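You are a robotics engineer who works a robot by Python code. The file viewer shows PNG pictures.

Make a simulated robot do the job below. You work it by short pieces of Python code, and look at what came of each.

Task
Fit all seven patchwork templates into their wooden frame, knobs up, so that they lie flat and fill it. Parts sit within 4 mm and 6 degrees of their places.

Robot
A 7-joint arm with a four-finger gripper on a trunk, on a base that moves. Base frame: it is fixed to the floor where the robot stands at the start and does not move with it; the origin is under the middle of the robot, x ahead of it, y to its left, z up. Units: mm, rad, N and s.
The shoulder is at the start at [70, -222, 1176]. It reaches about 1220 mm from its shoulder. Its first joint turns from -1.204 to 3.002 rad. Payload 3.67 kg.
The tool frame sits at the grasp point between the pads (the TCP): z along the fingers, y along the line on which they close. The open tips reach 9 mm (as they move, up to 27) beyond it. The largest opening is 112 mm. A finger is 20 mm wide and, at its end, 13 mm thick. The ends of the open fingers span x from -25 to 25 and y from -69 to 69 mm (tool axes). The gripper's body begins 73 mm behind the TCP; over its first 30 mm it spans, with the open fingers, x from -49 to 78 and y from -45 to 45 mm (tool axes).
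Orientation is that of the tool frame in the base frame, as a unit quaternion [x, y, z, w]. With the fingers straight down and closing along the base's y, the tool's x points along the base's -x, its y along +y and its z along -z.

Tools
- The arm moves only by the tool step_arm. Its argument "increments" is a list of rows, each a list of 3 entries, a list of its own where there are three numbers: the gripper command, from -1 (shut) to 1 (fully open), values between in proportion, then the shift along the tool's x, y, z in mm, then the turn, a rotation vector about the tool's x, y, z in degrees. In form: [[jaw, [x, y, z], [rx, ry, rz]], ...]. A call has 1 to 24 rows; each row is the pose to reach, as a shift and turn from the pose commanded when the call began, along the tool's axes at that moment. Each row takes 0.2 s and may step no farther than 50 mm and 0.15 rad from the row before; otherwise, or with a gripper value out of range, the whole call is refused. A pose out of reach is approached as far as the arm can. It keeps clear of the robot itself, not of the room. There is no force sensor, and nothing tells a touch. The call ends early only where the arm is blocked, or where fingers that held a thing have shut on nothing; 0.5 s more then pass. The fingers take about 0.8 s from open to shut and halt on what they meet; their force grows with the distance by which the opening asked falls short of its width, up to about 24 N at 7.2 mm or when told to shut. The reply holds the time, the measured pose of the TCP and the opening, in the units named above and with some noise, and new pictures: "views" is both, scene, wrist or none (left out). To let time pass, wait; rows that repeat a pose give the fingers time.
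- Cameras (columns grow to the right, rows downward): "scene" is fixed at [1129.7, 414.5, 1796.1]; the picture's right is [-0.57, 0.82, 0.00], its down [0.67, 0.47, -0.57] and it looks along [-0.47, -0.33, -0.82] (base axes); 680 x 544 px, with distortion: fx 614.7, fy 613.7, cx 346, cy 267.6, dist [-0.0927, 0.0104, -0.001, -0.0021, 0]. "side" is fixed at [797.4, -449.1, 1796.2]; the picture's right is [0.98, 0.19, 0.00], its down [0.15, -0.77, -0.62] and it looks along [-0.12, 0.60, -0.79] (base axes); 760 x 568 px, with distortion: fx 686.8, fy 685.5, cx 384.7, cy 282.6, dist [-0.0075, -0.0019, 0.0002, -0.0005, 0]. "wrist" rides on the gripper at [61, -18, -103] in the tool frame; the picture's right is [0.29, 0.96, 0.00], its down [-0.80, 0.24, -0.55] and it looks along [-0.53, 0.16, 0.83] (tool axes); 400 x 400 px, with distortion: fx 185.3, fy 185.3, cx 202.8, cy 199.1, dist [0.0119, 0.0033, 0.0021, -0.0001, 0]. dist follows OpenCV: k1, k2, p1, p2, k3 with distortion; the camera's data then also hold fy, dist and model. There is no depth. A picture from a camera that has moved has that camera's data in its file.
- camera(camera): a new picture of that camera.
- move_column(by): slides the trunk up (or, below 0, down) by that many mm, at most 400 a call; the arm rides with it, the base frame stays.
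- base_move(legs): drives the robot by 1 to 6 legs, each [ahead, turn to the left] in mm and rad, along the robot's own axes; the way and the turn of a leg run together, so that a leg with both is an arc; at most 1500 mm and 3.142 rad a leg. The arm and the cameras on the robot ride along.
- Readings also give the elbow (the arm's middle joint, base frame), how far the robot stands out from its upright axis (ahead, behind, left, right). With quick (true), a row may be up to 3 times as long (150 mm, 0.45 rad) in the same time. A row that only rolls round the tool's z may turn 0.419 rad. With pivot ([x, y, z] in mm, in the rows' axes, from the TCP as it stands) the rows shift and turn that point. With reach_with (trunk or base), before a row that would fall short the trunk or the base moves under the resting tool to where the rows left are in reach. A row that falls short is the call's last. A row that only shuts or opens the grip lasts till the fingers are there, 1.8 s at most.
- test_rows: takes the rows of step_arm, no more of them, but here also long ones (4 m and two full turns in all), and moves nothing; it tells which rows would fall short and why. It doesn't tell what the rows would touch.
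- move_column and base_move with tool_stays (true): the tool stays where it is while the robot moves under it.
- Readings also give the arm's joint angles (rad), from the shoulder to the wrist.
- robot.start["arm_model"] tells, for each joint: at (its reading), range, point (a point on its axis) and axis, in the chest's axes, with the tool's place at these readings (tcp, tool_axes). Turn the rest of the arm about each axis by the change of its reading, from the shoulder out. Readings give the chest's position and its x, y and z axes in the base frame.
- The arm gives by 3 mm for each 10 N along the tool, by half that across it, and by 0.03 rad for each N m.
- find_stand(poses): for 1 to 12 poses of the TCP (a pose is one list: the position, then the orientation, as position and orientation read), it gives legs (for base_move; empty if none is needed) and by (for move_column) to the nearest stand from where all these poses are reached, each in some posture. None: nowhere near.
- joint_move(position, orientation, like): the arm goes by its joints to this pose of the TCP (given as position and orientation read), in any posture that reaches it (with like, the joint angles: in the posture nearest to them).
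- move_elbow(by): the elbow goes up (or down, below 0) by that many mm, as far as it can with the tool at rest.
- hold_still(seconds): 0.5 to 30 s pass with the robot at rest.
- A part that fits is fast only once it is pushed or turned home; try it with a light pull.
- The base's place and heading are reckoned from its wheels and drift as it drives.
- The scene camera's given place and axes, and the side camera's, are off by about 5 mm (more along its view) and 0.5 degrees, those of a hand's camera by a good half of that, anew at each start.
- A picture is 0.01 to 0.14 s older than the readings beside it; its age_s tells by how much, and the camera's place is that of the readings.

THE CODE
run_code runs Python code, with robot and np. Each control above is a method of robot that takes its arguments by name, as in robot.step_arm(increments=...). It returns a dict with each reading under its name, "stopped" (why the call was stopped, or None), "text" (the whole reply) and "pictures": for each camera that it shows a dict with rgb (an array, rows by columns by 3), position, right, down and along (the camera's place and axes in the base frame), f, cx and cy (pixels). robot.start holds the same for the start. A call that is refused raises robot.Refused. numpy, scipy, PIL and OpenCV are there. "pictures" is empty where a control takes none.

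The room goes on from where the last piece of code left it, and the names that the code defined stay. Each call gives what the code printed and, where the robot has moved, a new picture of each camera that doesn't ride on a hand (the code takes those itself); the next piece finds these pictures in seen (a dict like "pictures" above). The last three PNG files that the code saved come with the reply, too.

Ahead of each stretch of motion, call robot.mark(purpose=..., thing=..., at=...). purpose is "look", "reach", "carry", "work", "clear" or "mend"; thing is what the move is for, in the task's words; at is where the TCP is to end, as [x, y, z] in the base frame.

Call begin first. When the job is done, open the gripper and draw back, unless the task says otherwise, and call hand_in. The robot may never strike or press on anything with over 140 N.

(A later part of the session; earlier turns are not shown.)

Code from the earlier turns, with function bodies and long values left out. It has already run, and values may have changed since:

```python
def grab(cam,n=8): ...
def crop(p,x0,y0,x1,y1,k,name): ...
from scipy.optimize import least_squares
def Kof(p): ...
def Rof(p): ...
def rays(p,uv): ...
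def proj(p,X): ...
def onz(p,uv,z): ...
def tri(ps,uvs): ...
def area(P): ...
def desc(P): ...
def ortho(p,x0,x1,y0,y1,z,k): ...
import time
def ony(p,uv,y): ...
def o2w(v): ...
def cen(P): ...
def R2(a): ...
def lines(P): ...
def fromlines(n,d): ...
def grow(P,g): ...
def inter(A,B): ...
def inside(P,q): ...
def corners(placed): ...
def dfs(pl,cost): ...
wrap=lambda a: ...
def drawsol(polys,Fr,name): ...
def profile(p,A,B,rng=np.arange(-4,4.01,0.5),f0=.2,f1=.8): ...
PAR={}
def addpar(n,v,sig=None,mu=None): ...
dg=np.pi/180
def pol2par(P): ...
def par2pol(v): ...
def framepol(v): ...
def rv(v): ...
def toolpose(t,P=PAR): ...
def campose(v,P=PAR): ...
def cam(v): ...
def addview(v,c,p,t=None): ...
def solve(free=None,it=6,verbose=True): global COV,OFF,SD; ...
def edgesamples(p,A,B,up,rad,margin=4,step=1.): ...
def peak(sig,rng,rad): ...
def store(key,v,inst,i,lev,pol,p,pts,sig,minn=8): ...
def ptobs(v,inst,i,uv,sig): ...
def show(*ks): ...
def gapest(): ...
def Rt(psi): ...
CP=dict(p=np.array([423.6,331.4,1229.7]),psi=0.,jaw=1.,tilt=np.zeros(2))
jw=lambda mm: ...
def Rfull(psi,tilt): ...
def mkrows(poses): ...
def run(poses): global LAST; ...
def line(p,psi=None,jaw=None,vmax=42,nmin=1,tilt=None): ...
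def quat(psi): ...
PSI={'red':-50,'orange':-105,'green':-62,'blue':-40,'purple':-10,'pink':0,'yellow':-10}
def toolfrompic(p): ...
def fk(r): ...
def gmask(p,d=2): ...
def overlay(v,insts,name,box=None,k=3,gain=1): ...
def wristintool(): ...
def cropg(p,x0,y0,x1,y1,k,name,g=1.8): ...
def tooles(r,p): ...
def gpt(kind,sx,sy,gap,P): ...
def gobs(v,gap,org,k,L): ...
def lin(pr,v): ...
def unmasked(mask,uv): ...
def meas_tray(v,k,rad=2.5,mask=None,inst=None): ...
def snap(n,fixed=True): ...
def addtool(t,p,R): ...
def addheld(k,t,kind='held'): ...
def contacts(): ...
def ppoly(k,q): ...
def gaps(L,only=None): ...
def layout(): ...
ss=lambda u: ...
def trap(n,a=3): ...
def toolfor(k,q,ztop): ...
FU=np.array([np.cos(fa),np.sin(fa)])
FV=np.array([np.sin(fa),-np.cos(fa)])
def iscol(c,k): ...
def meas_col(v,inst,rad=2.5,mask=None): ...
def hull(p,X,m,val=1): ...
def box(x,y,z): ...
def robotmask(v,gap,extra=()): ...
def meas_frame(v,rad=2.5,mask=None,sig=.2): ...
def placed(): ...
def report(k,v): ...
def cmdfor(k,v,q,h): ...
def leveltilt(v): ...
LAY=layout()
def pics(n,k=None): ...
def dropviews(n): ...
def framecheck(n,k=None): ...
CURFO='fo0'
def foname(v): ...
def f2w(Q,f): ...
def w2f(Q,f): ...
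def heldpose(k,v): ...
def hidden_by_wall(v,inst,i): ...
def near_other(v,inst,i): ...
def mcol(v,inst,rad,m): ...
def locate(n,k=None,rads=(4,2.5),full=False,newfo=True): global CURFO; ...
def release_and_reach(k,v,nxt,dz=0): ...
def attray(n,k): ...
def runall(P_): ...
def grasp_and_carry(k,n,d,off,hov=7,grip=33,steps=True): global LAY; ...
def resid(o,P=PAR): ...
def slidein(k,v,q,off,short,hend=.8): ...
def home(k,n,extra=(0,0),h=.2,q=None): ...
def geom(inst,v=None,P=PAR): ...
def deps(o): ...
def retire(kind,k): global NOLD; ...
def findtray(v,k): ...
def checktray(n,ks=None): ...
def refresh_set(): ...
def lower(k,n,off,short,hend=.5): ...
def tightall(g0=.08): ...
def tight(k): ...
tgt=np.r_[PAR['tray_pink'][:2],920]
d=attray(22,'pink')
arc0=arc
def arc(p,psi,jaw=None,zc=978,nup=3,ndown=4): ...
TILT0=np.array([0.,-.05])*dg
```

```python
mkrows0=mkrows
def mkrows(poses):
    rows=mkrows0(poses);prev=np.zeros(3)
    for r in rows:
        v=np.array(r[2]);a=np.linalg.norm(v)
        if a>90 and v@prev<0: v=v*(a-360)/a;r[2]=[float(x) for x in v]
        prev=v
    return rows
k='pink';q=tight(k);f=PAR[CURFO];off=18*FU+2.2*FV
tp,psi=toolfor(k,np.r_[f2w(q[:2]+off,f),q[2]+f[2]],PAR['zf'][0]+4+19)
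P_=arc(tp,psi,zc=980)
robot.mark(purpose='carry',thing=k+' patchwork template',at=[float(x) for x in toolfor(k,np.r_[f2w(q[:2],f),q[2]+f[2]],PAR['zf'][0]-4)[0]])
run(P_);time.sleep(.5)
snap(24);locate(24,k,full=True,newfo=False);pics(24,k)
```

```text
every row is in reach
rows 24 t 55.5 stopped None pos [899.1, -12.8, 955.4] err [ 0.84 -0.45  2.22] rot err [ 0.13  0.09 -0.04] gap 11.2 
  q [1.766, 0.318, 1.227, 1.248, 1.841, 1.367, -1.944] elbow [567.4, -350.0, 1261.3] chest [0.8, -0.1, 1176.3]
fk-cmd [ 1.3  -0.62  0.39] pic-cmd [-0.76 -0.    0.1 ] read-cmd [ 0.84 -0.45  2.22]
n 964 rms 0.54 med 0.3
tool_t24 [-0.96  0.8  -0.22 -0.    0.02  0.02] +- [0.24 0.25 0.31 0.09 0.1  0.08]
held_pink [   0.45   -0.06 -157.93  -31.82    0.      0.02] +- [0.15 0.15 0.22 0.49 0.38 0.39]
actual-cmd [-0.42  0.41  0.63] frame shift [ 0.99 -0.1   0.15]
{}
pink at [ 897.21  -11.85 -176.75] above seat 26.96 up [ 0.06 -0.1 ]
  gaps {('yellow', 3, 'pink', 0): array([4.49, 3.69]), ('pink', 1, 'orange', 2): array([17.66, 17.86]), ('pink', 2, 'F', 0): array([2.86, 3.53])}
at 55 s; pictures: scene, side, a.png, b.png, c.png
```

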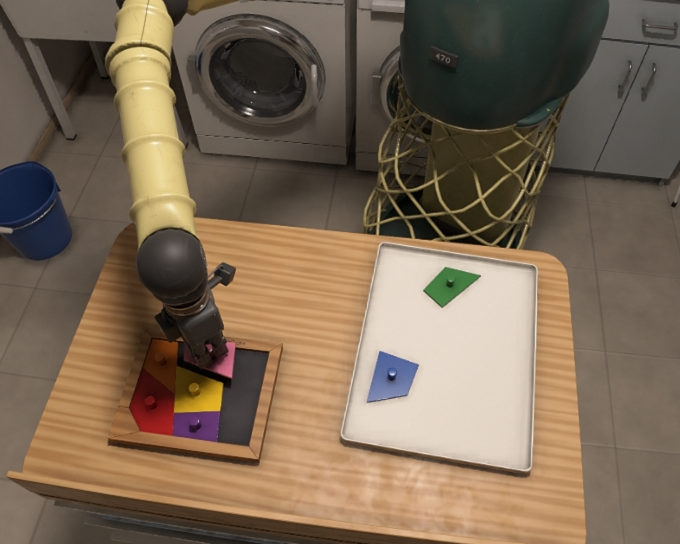

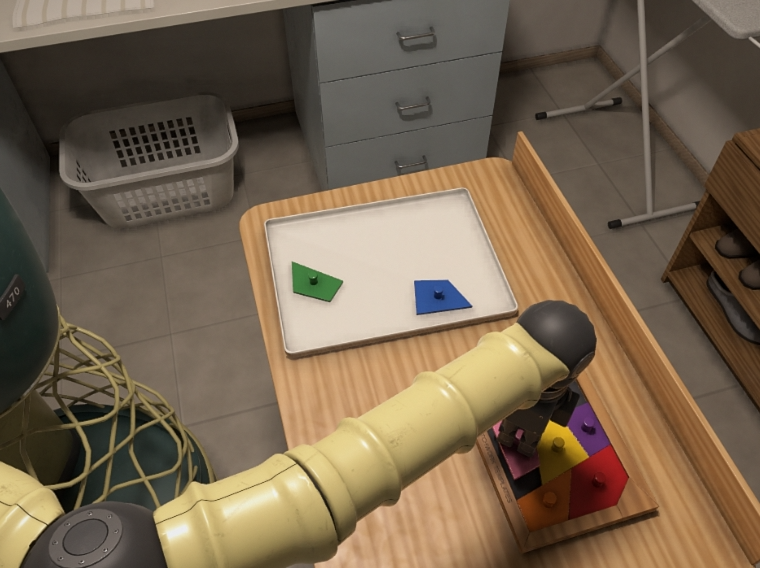

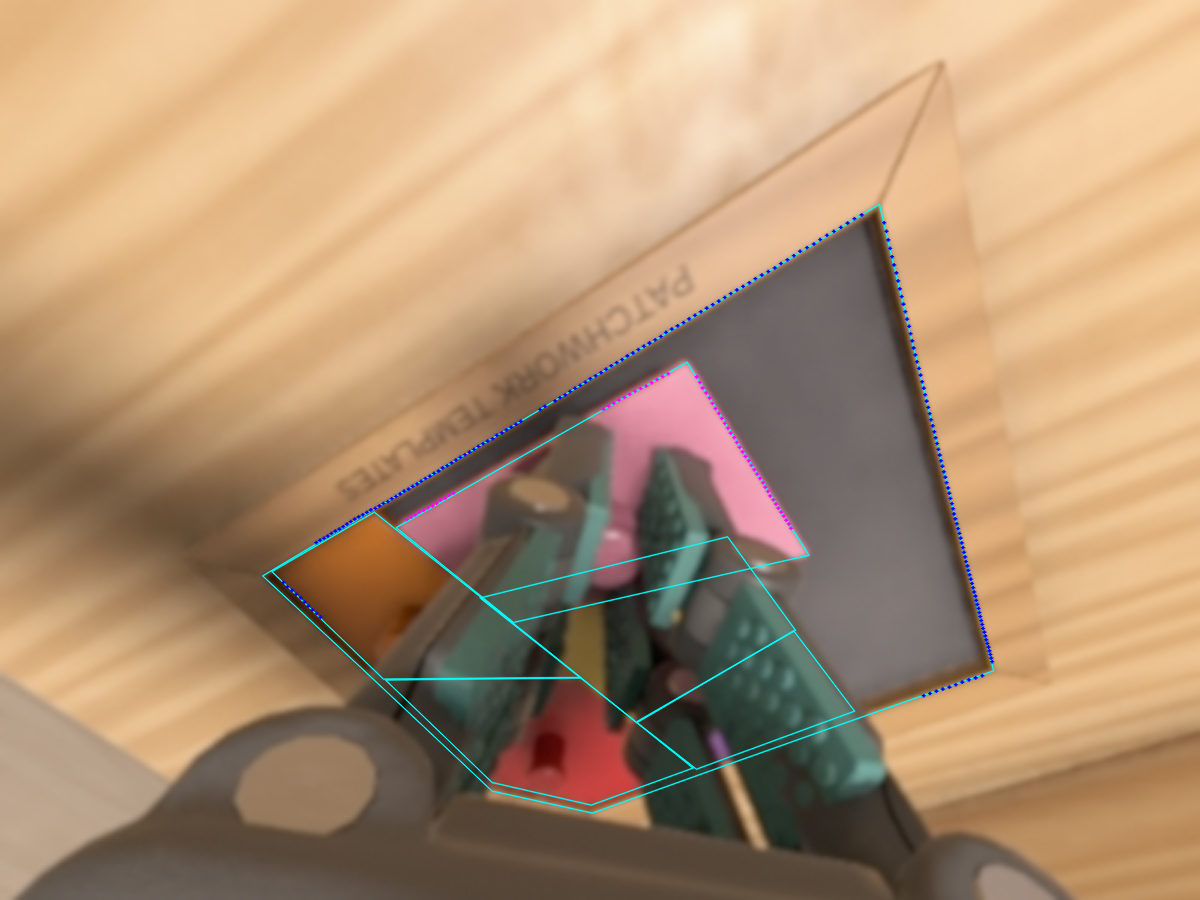

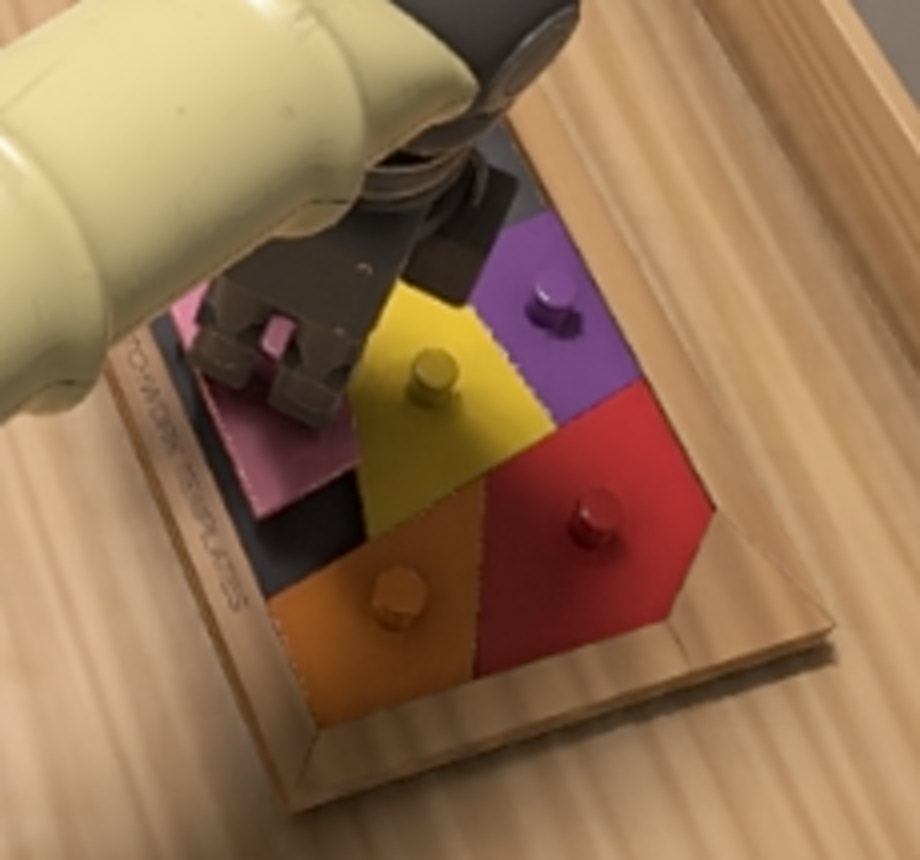

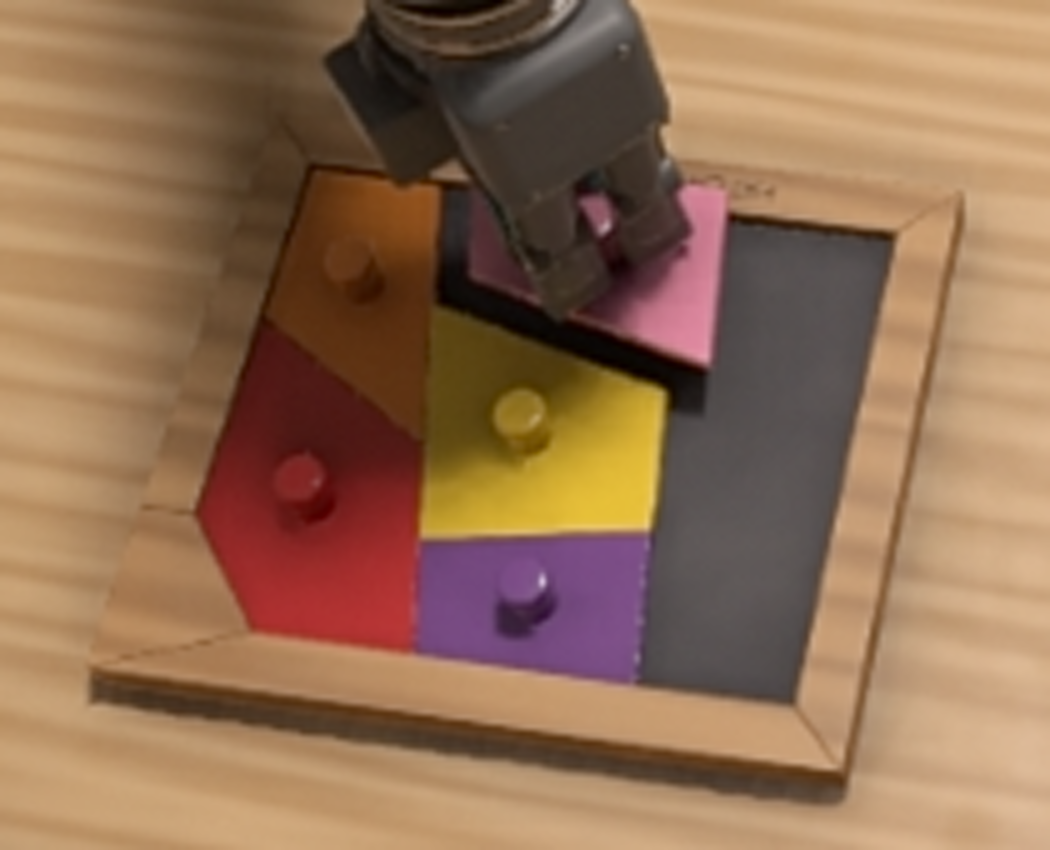

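```python
refresh_set()
lower('pink',24,18*FU+2.6*FV,-.1*FU+.2*FV,hend=.3)
```

```text
rows 6 t 57.1 stopped None pos [906.4, -29.9, 925.7] err [ 1.25  0.   -0.82] rot err [0.13 0.09 0.19] gap 11.2 
  q [1.737, 0.332, 1.215, 1.234, 1.827, 1.344, -1.977] elbow [569.7, -356.7, 1248.2] chest [0.6, -0.2, 1176.3]
fk-cmd [ 1.13 -0.43 -0.04] pic-cmd [-0.78  1.09  0.89] read-cmd [ 1.25  0.   -0.82]
tool_t25 [-0.88  0.67  0.39  0.01  0.01  0.01] +- [0.15 0.19 0.22 0.08 0.1  0.08]
held_pink [   0.44   -0.07 -157.96  -31.71   -0.02   -0.02] +- [0.08 0.1  0.14 0.38 0.37 0.37]
actual-cmd [-0.28  0.83  0.4 ] frame shift [ 0.98 -0.04  0.14]
{}
pink at [ 904.17  -29.04 -176.35] above seat 0.19 up [ 0.06 -0.13]
  gaps {('yellow', 3, 'pink', 0): array([1.17, 0.98]), ('pink', 1, 'orange', 2): array([ 0.16, -0.07]), ('pink', 2, 'F', 0): array([1.54, 1.62])}
set {('yellow', 2, 'orange', 2): array([ 0.05, -0.29]), ('yellow', 2, 'red', 1): array([ 0.06, -0.08]), ('yellow', 1, 'purple', 3): array([-0.22,  0.48]), ('red', 0, 'orange', 3): array([ 0.44, -0.02]), ('red', 1, 'purple', 2): array([0.08, 0.57]), ('red', 2, 'F', 2): array([0.89, 0.86]), ('red', 3, 'F', 3): array([0.44, 0.8 ]), ('red', 4, 'F', 4): array([0.15, 0.41]), ('purple', 1, 'F', 2): array([ 0.48, -0.23]), ('orange', 0, 'F', 4): array([-0.01,  0.75]), ('orange', 1, 'F', 0): array([1.04, 1.65])}
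at 57 s; pictures: scene, side, a.png, b.png, c.png
```

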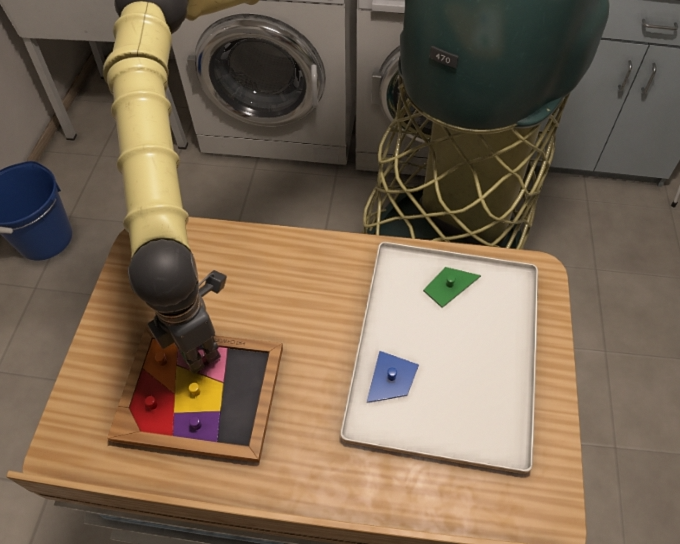

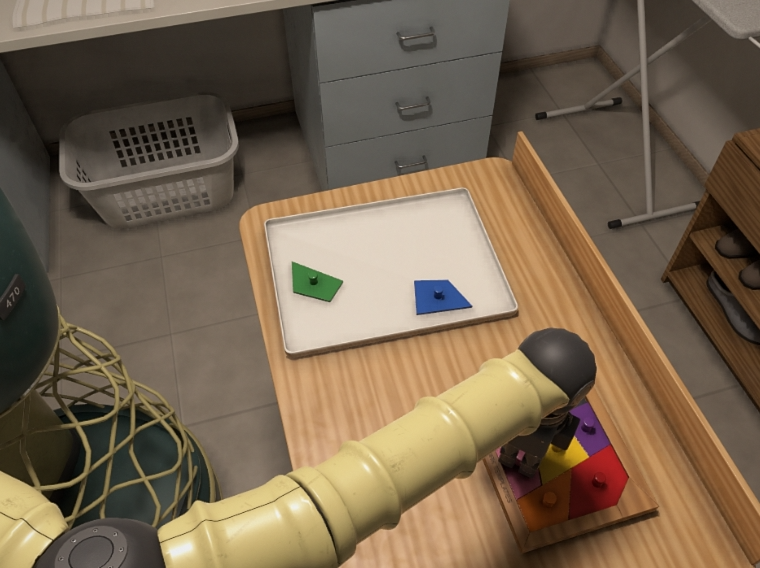

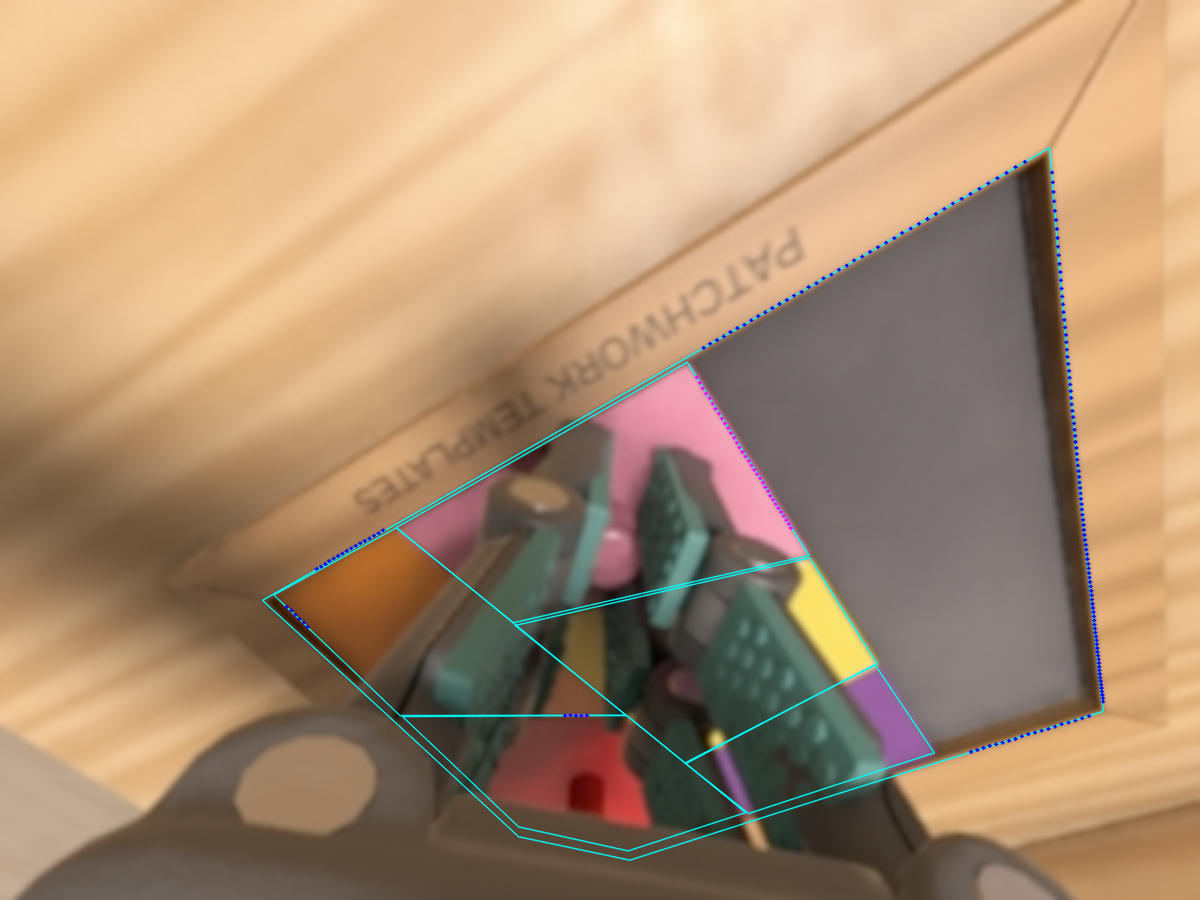

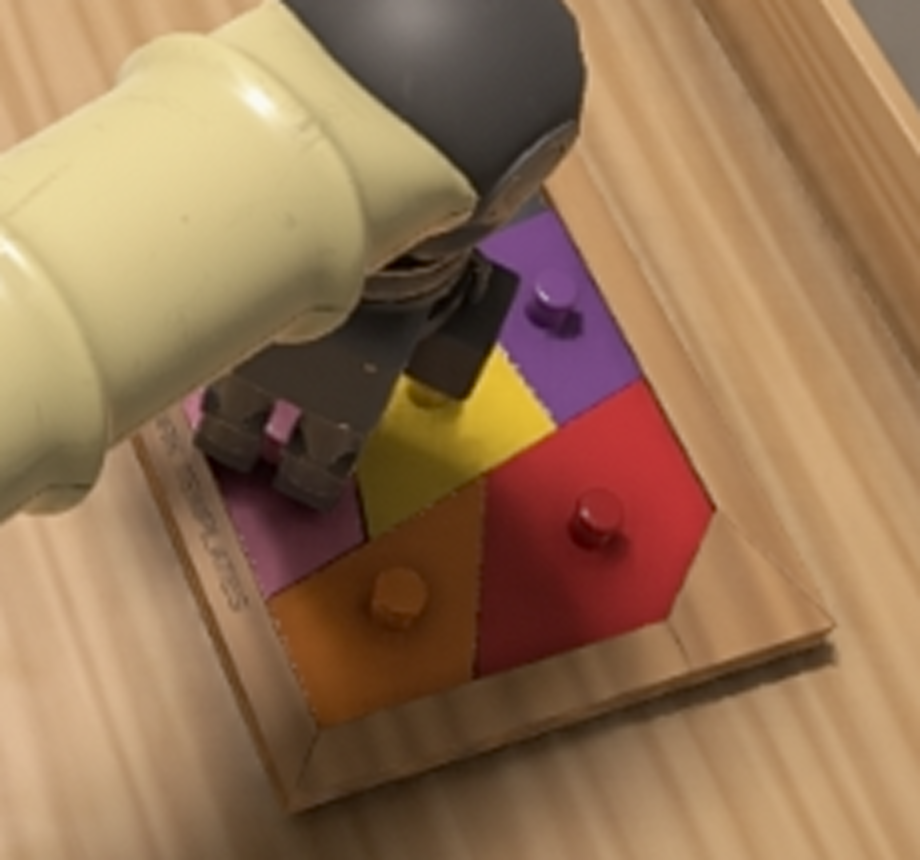

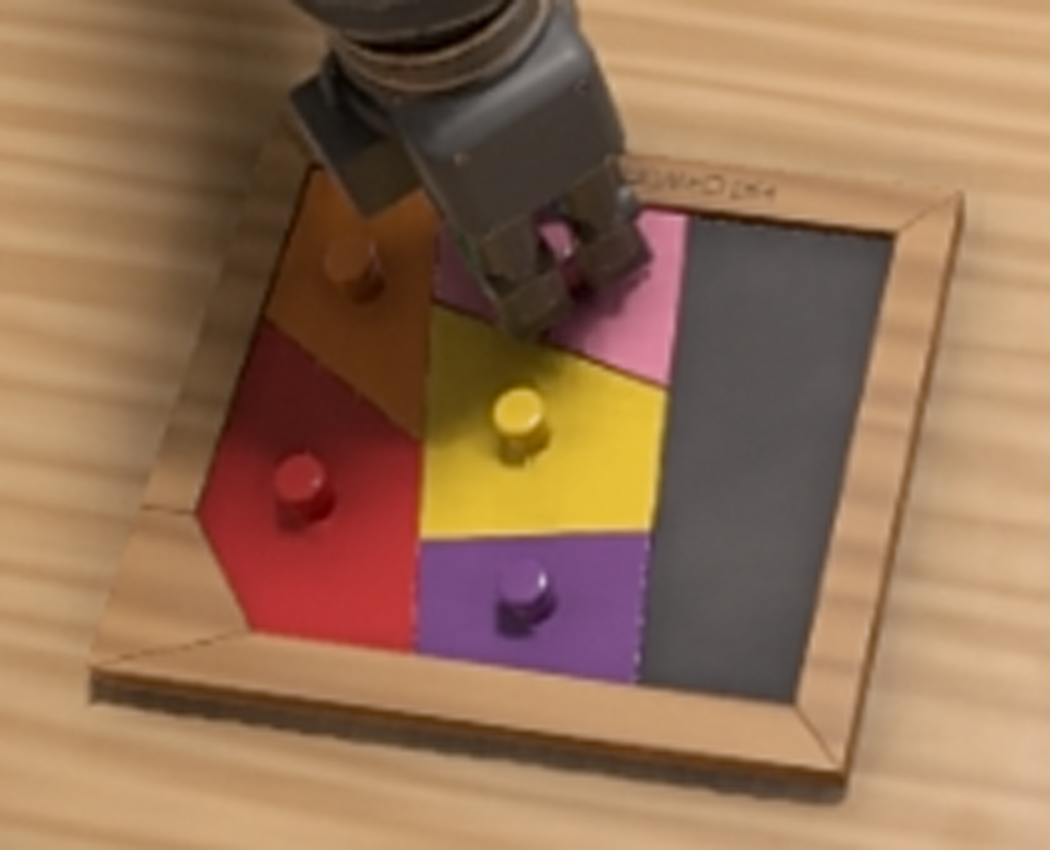

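```python
checktray(25)
PSI['green']=-55;POFF=np.array([0,.4,1.])
release_and_reach('pink','W25','green');time.sleep(.5)
refresh_set()
snap(26);d=attray(26,'green')
```

```text
tray green [ 0.25 -0.53 -0.09] 0.29
tray blue [ 0.49 -0.82 -0.4 ] 0.4
rows 1 t 57.6 stopped None pos [905.6, -28.8, 926.9] err [0.45 1.1  0.38] rot err [-0.26 -0.19 -0.03] gap 26.0 
  q [1.74, 0.328, 1.211, 1.236, 1.822, 1.344, -1.972] elbow [563.7, -355.4, 1248.2] chest [0.6, -0.2, 1176.4]
rows 18 t 61.6 stopped None pos [544.4, 228.5, 917.1] err [-0.92  0.19 -1.96] rot err [0.   0.   0.08] gap 30.0 
  q [1.901, 0.045, 1.189, 1.866, 1.805, 1.138, -0.48] elbow [568.9, -212.8, 1331.4] chest [0.7, 0.2, 1176.3]
fk-cmd [-1.07  1.6  -1.32] pic-cmd [-0.85  1.14 -0.6 ] read-cmd [-0.92  0.19 -1.96]
n 990 rms 0.56 med 0.29
tool_t26 [ 0.16  0.01  0.    0.   -0.    0.  ] +- [0.28 0.3  0.8  0.11 0.11 0.11]
actual-cmd [-0.8   1.05 -1.29] frame shift [ 0.92 -0.17  0.15]
{('S26', 'F', 4): array([-0.8,  2. ]), ('D26', 'F', 0): array([4.1, 0.6])}
knob-tool [  0.78  -0.68 -30.79] in tool [-1.    0.23 30.79]
set gaps {('yellow', 2, 'orange', 2): array([-0.18, -0.29]), ('yellow', 2, 'red', 1): array([-0.05, -0.09]), ('yellow', 3, 'pink', 0): array([0.85, 0.79]), ('yellow', 1, 'purple', 3): array([-0.  ,  0.82]), ('red', 0, 'orange', 3): array([0.52, 0.18]), ('red', 1, 'purple', 2): array([0.17, 0.61]), ('red', 2, 'F', 2): array([1.02, 0.99]), ('red', 3, 'F', 3): array([0.55, 0.93]), ('red', 4, 'F', 4): array([0.19, 0.47]), ('purple', 1, 'F', 2): array([ 0.37, -0.21]), ('pink', 1, 'orange', 2): array([-0.14, -0.2 ]), ('pink', 2, 'F', 0): array([1.29, 1.61]), ('orange', 0, 'F', 4): array([0.16, 0.89]), ('orange', 1, 'F', 0): array([0.88, 1.42])}
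zf [898.5   0.    0. ] +- [0.36 0.   0.  ]
dset [-3.62] +- [0.14]
set_red [1008.95  -40.46   30.69] +- [0.37 0.46 0.38]
set_orange [944.84 -80.31  83.18] +- [0.36 0.44 0.38]
set_purple [994.16  38.98 -93.46] +- [0.36 0.33 0.4 ]
set_yellow [953.04   0.78 -92.91] +- [0.3  0.3  0.36]
set_pink [ 904.23  -29.25 -176.51] +- [0.34 0.33 0.36]
at 62 s; pictures: scene, side, a.png, b.png, c.png
```

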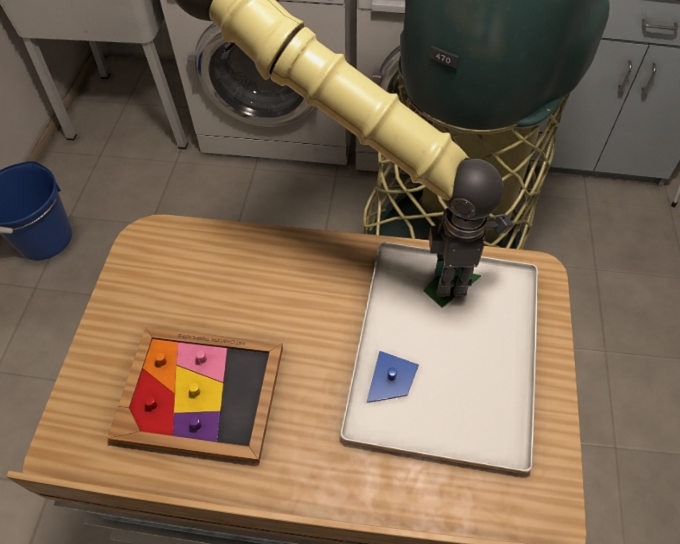

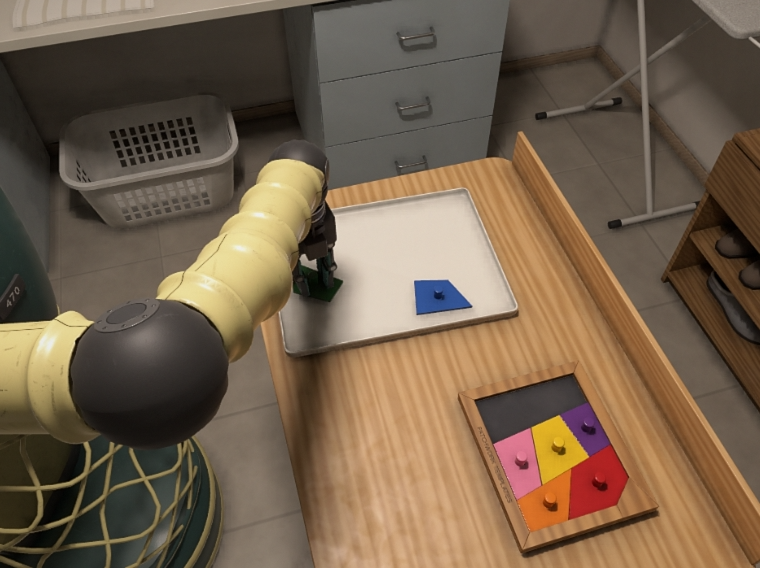

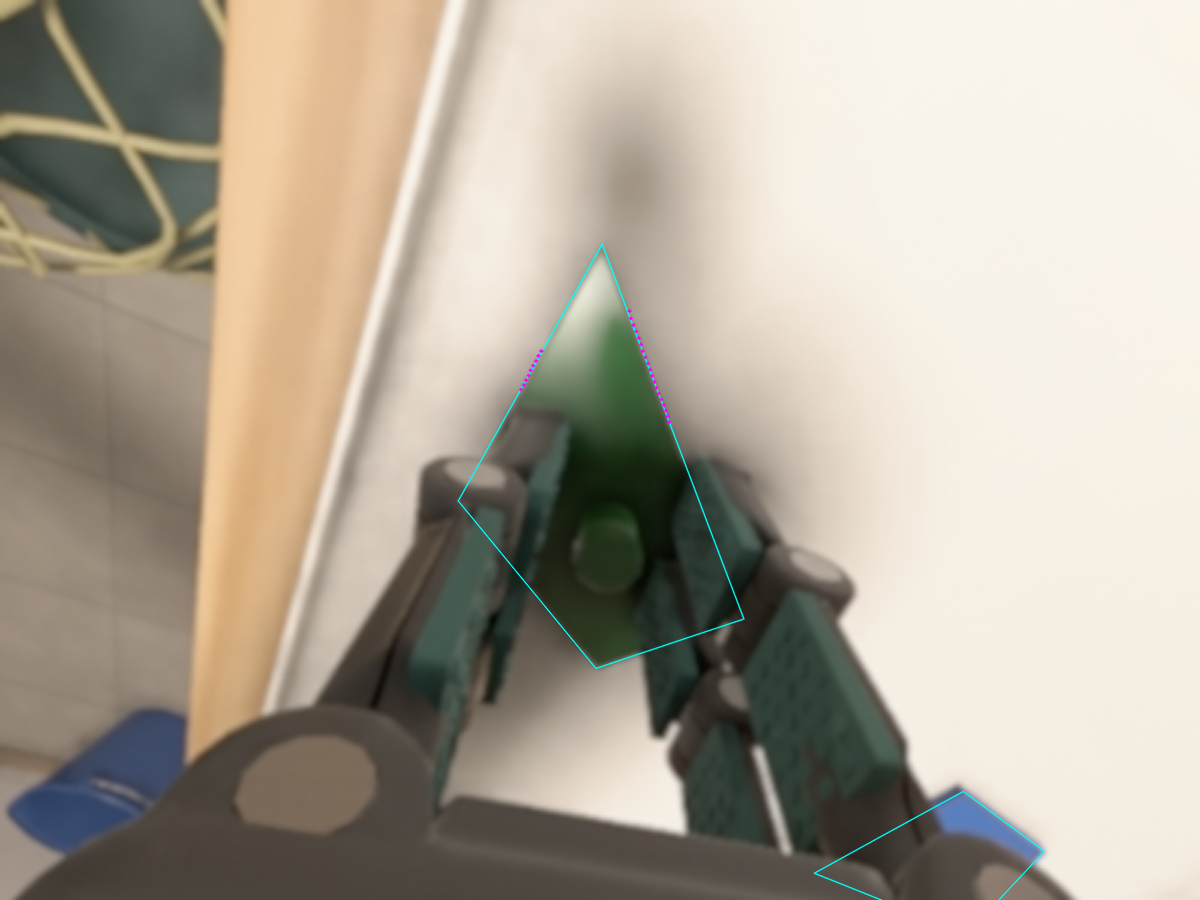

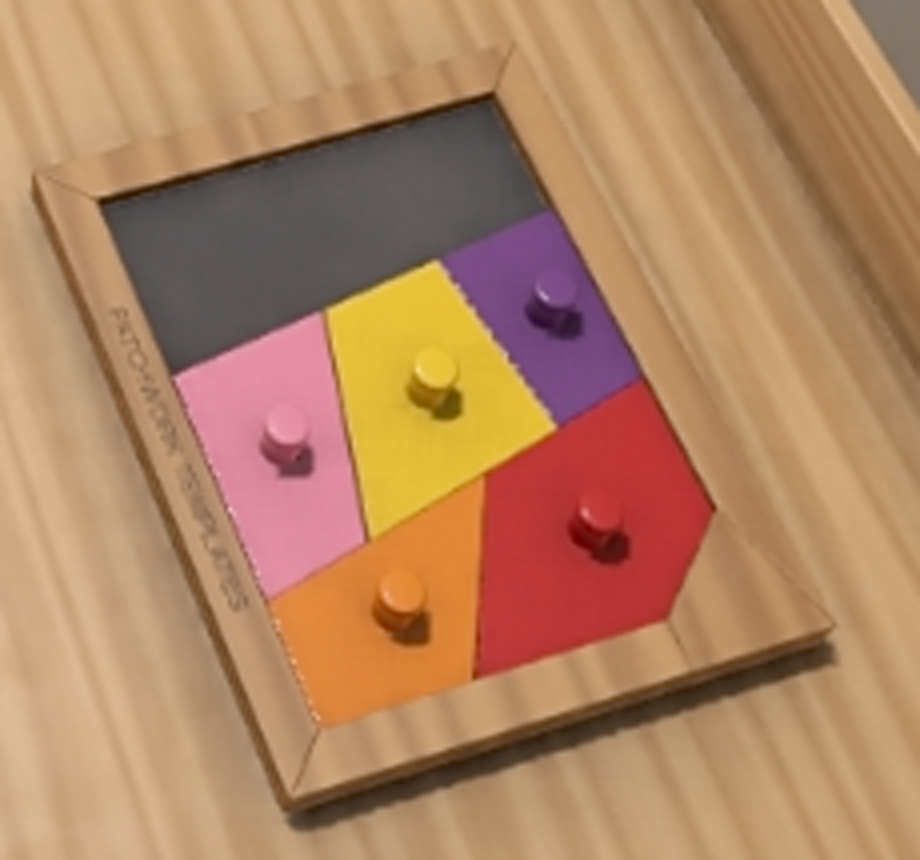

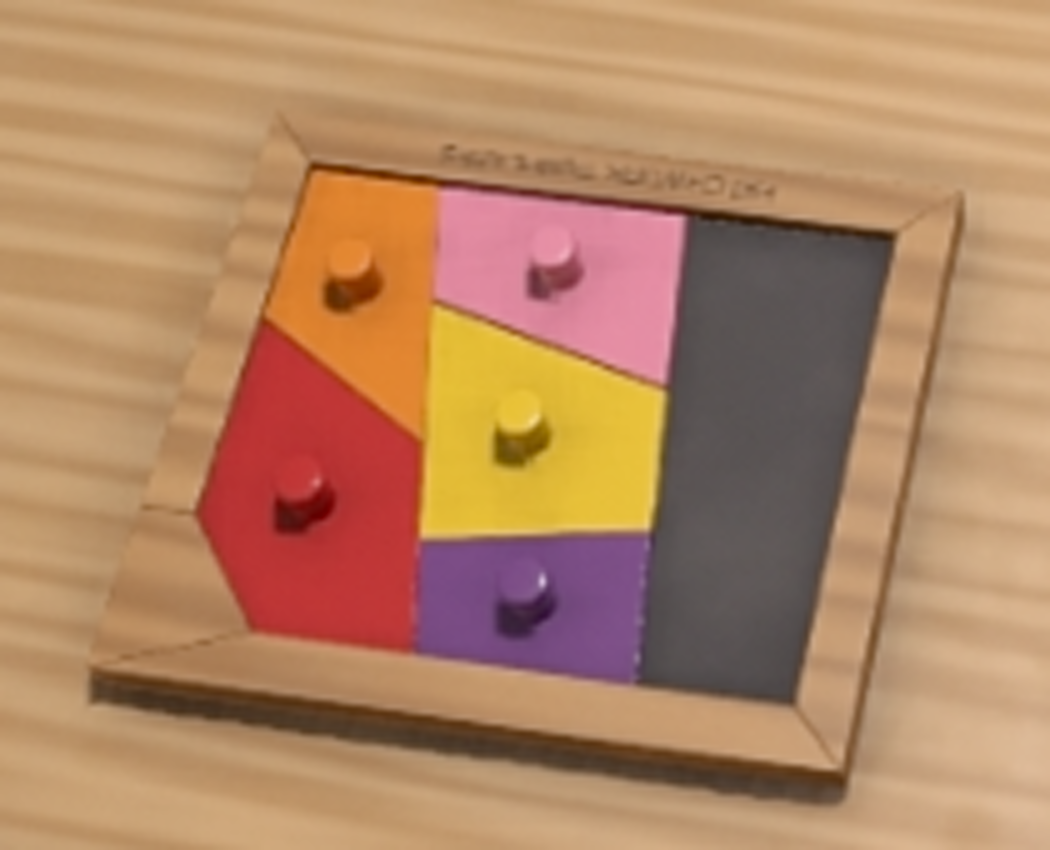

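```python
def tight(k):
    if k=='green':
        def f(q):
            g=gaps({'green':q});return np.r_[g['green',1,'F',1]-.7,g['green',2,'F',2]-.15]
        return least_squares(f,LAY[k]).x
    if k=='blue':
        L=placed();L.pop('blue',None)
        return least_squares(lambda q:np.exp(-np.concatenate(list(gaps({**L,k:q},k).values()))/1.),LAY[k]).x
    return tightall()[k]
grasp_and_carry('green',27,d,-22*FV-2.2*FU,grip=33.3)
```

```text
rows 2 t 62.3 stopped None pos [545.5, 227.2, 920.0] err [-0.6  -0.43 -1.57] rot err [0.05 0.1  0.08] gap 11.1 
  q [1.904, 0.051, 1.19, 1.866, 1.808, 1.14, -0.483] elbow [568.0, -212.5, 1332.5] chest [0.8, 0.2, 1176.3]
fk-cmd [ 0.87 -0.09 -1.19] pic-cmd [-1.38  0.88 -1.62] read-cmd [-0.6  -0.43 -1.57]
held_green [  0.6   -0.02  56.77 -33.15  -0.01  -0.01] +- [0.17 0.15 0.37 0.7  0.4  0.4 ]
gap [0.82 0.82] rms 0.13085629644528332
rows 16 t 66.0 stopped None pos [928.9, 72.0, 940.1] err [ 0.3  -0.39 -2.55] rot err [-0.26 -0.2  -0.13] gap 11.1 
  q [1.712, 0.138, 1.253, 1.03, 1.845, 1.393, -2.033] elbow [581.6, -260.1, 1237.0] chest [0.7, 0.0, 1176.3]
fk-cmd [-0.35 -0.32 -1.46] pic-cmd [-1.63  1.16 -1.14] read-cmd [ 0.3  -0.39 -2.55]
n 1066 rms 0.61 med 0.3
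tool_t28 [-1.03 -0.36  0.06 -0.05 -0.04 -0.07] +- [0.24 0.22 0.35 0.1  0.1  0.08]
held_green [  0.76  -0.09  56.28 -32.69  -0.11   0.01] +- [0.16 0.14 0.24 0.6  0.4  0.4 ]
actual-cmd [-1.57 -0.26 -1.63] frame shift [ 0.92 -0.17  0.16]
{('W28', 'orange', 0): array([-1.9,  1.4]), ('W28', 'orange', 2): array([-2.7, -0.7]), ('W28', 'orange', 3): array([5.7, 0.3]), ('D28', 'F', 0): array([3.8, 0.7]), ('D28', 'F', 4): array([-0.6,  1.9])}
green at [927.13  71.94  41.06] above seat 13.33 up [-0.17  0.33]
  gaps {('green', 3, 'yellow', 0): array([3.43, 3.59]), ('green', 3, 'purple', 0): array([2.92, 4.25]), ('green', 1, 'F', 1): array([2.15, 3.28]), ('green', 2, 'F', 2): array([23.22, 24.04])}
set gaps {('yellow', 2, 'orange', 2): array([0.24, 0.04]), ('yellow', 2, 'red', 1): array([ 0.06, -0.  ]), ('yellow', 3, 'pink', 0): array([1.06, 1.08]), ('yellow', 1, 'purple', 3): array([-0.  ,  0.83]), ('red', 0, 'orange', 3): array([ 0.3 , -0.11]), ('red', 1, 'purple', 2): array([0.27, 0.75]), ('red', 2, 'F', 2): array([1.03, 1.05]), ('red', 3, 'F', 3): array([0.47, 0.87]), ('red', 4, 'F', 4): array([0.07, 0.4 ]), ('purple', 1, 'F', 2): array([ 0.38, -0.18]), ('pink', 1, 'orange', 2): array([ 0.09, -0.06]), ('pink', 2, 'F', 0): array([0.95, 1.28]), ('orange', 0, 'F', 4): array([-0.1 ,  0.63]), ('orange', 1, 'F', 0): array([0.91, 1.53])}
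tight [947.06  84.54  41.77] {('green', 3, 'yellow', 0): array([2.24, 2.22]), ('green', 3, 'purple', 0): array([1.98, 2.69]), ('green', 1, 'F', 1): array([0.76, 0.64]), ('green', 2, 'F', 2): array([0.03, 0.27])}
at 66 s; pictures: scene, side, a.png, b.png, c.png
```

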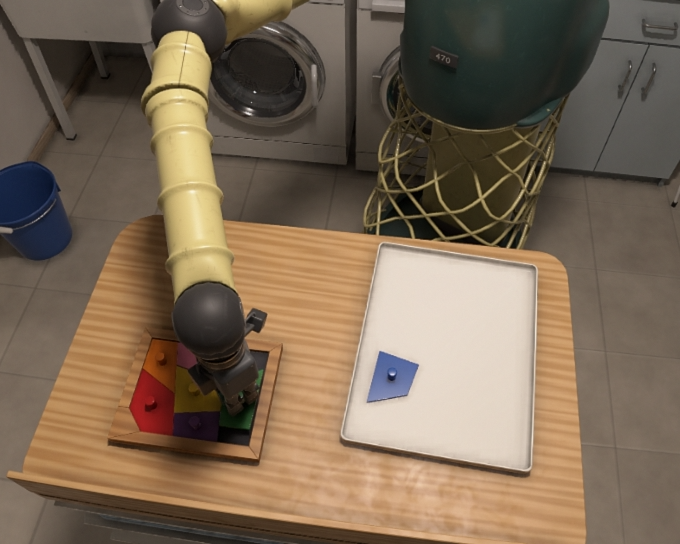

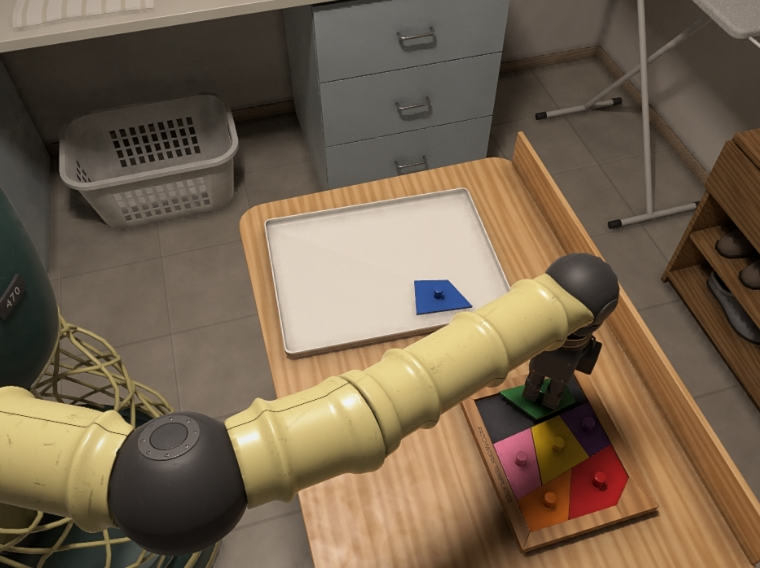

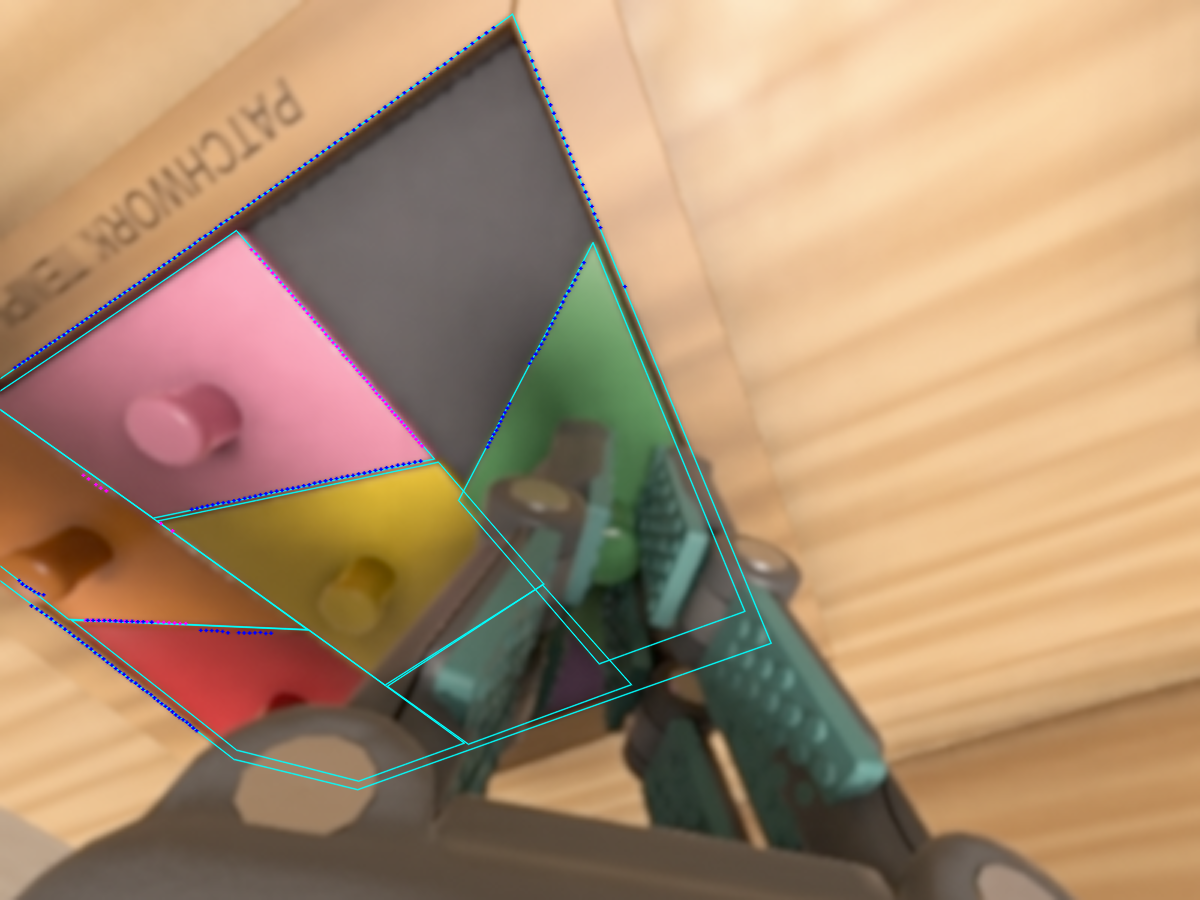

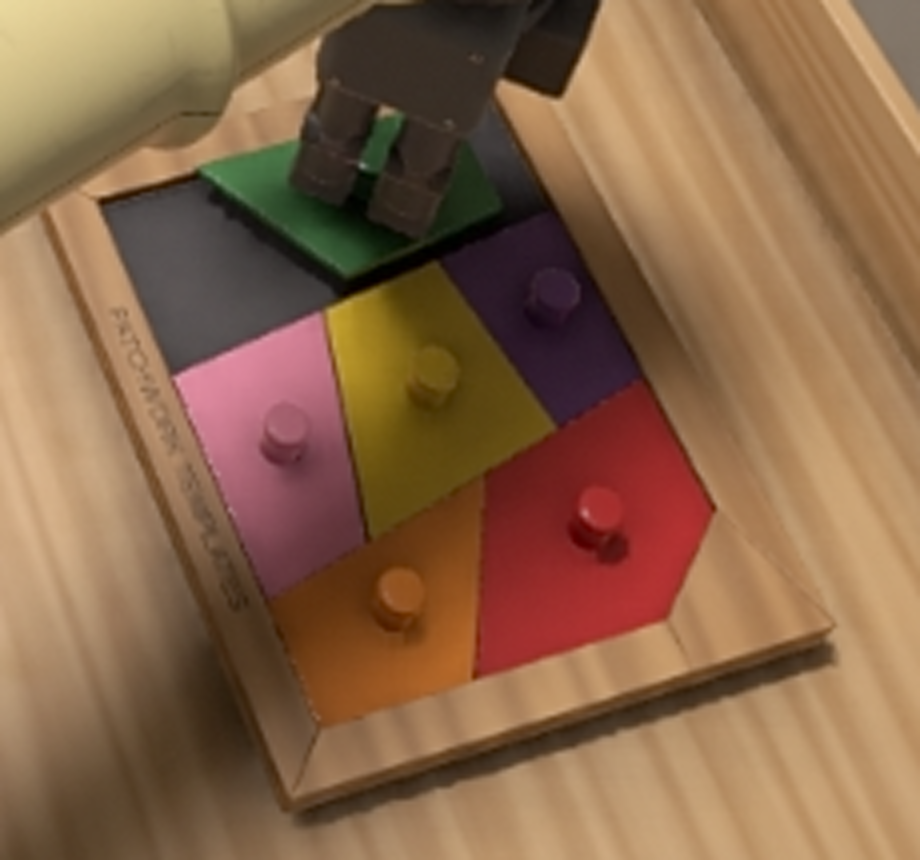

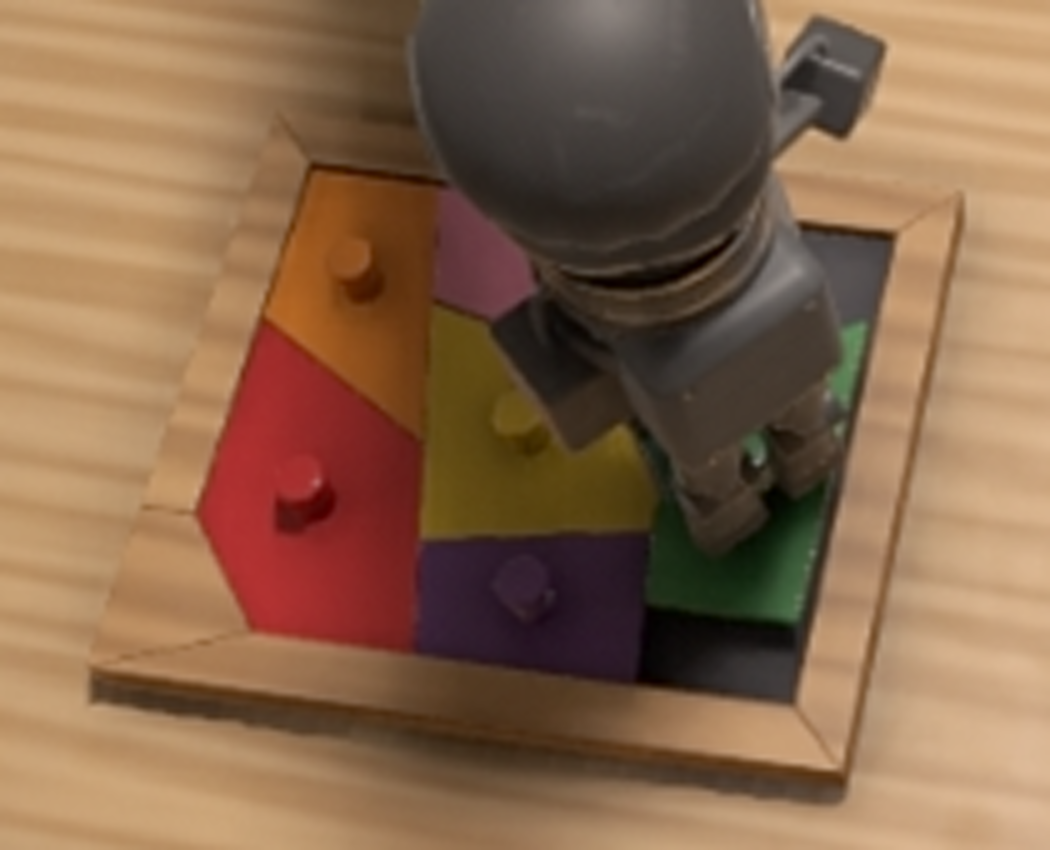

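```python
refresh_set()
lower('green',28,-22.5*FV-2.2*FU,-.1*FV-.2*FU,hend=-.3)
```

```text
rows 6 t 67.7 stopped None pos [949.4, 84.7, 927.8] err [ 0.87 -0.07 -1.22] rot err [ 0.17  0.44 -0.03] gap 11.1 
  q [1.677, 0.077, 1.26, 0.904, 1.852, 1.405, -2.108] elbow [589.5, -224.9, 1220.6] chest [0.6, -0.3, 1176.3]
fk-cmd [-0.17  0.34 -0.65] pic-cmd [ 0.05 -0.43  0.82] read-cmd [ 0.87 -0.07 -1.22]
tool_t29 [-1.26 -0.44  0.09 -0.16 -0.1   0.  ] +- [0.21 0.15 0.27 0.1  0.1  0.09]
held_green [  0.83  -0.13  56.15 -32.98  -0.07  -0.03] +- [0.11 0.09 0.17 0.52 0.39 0.4 ]
actual-cmd [-1.05 -0.45 -0.29] frame shift [1.29 0.19 0.12]
{('W29', 'red', 0): array([ 1.1, -2.1]), ('W29', 'orange', 3): array([ 4.3, -1. ]), ('D29', 'F', 0): array([ 3.8, -0.1])}
green at [946.98  83.83  41.91] above seat 0.77 up [0.28 0.03]
  gaps {('green', 3, 'yellow', 0): array([2.14, 2.04]), ('green', 3, 'purple', 0): array([1.54, 2.13]), ('green', 1, 'F', 1): array([1.5 , 1.13]), ('green', 2, 'F', 2): array([0.49, 0.61])}
set {('yellow', 2, 'orange', 2): array([ 0.31, -0.09]), ('yellow', 2, 'red', 1): array([-0.14, -0.21]), ('yellow', 3, 'pink', 0): array([1.47, 1.68]), ('yellow', 1, 'purple', 3): array([-0.16,  0.82]), ('red', 0, 'orange', 3): array([ 0.55, -0.17]), ('red', 1, 'purple', 2): array([0.54, 1.11]), ('red', 2, 'F', 2): array([0.9 , 1.04]), ('red', 3, 'F', 3): array([0.21, 0.73]), ('red', 4, 'F', 4): array([-0.18,  0.32]), ('purple', 1, 'F', 2): array([ 0.38, -0.18]), ('pink', 1, 'orange', 2): array([ 0.2 , -0.22]), ('pink', 2, 'F', 0): array([0.62, 0.94]), ('orange', 0, 'F', 4): array([-0.36,  0.73]), ('orange', 1, 'F', 0): array([0.47, 1.37])}
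at 68 s; pictures: scene, side, a.png, b.png, c.png
```

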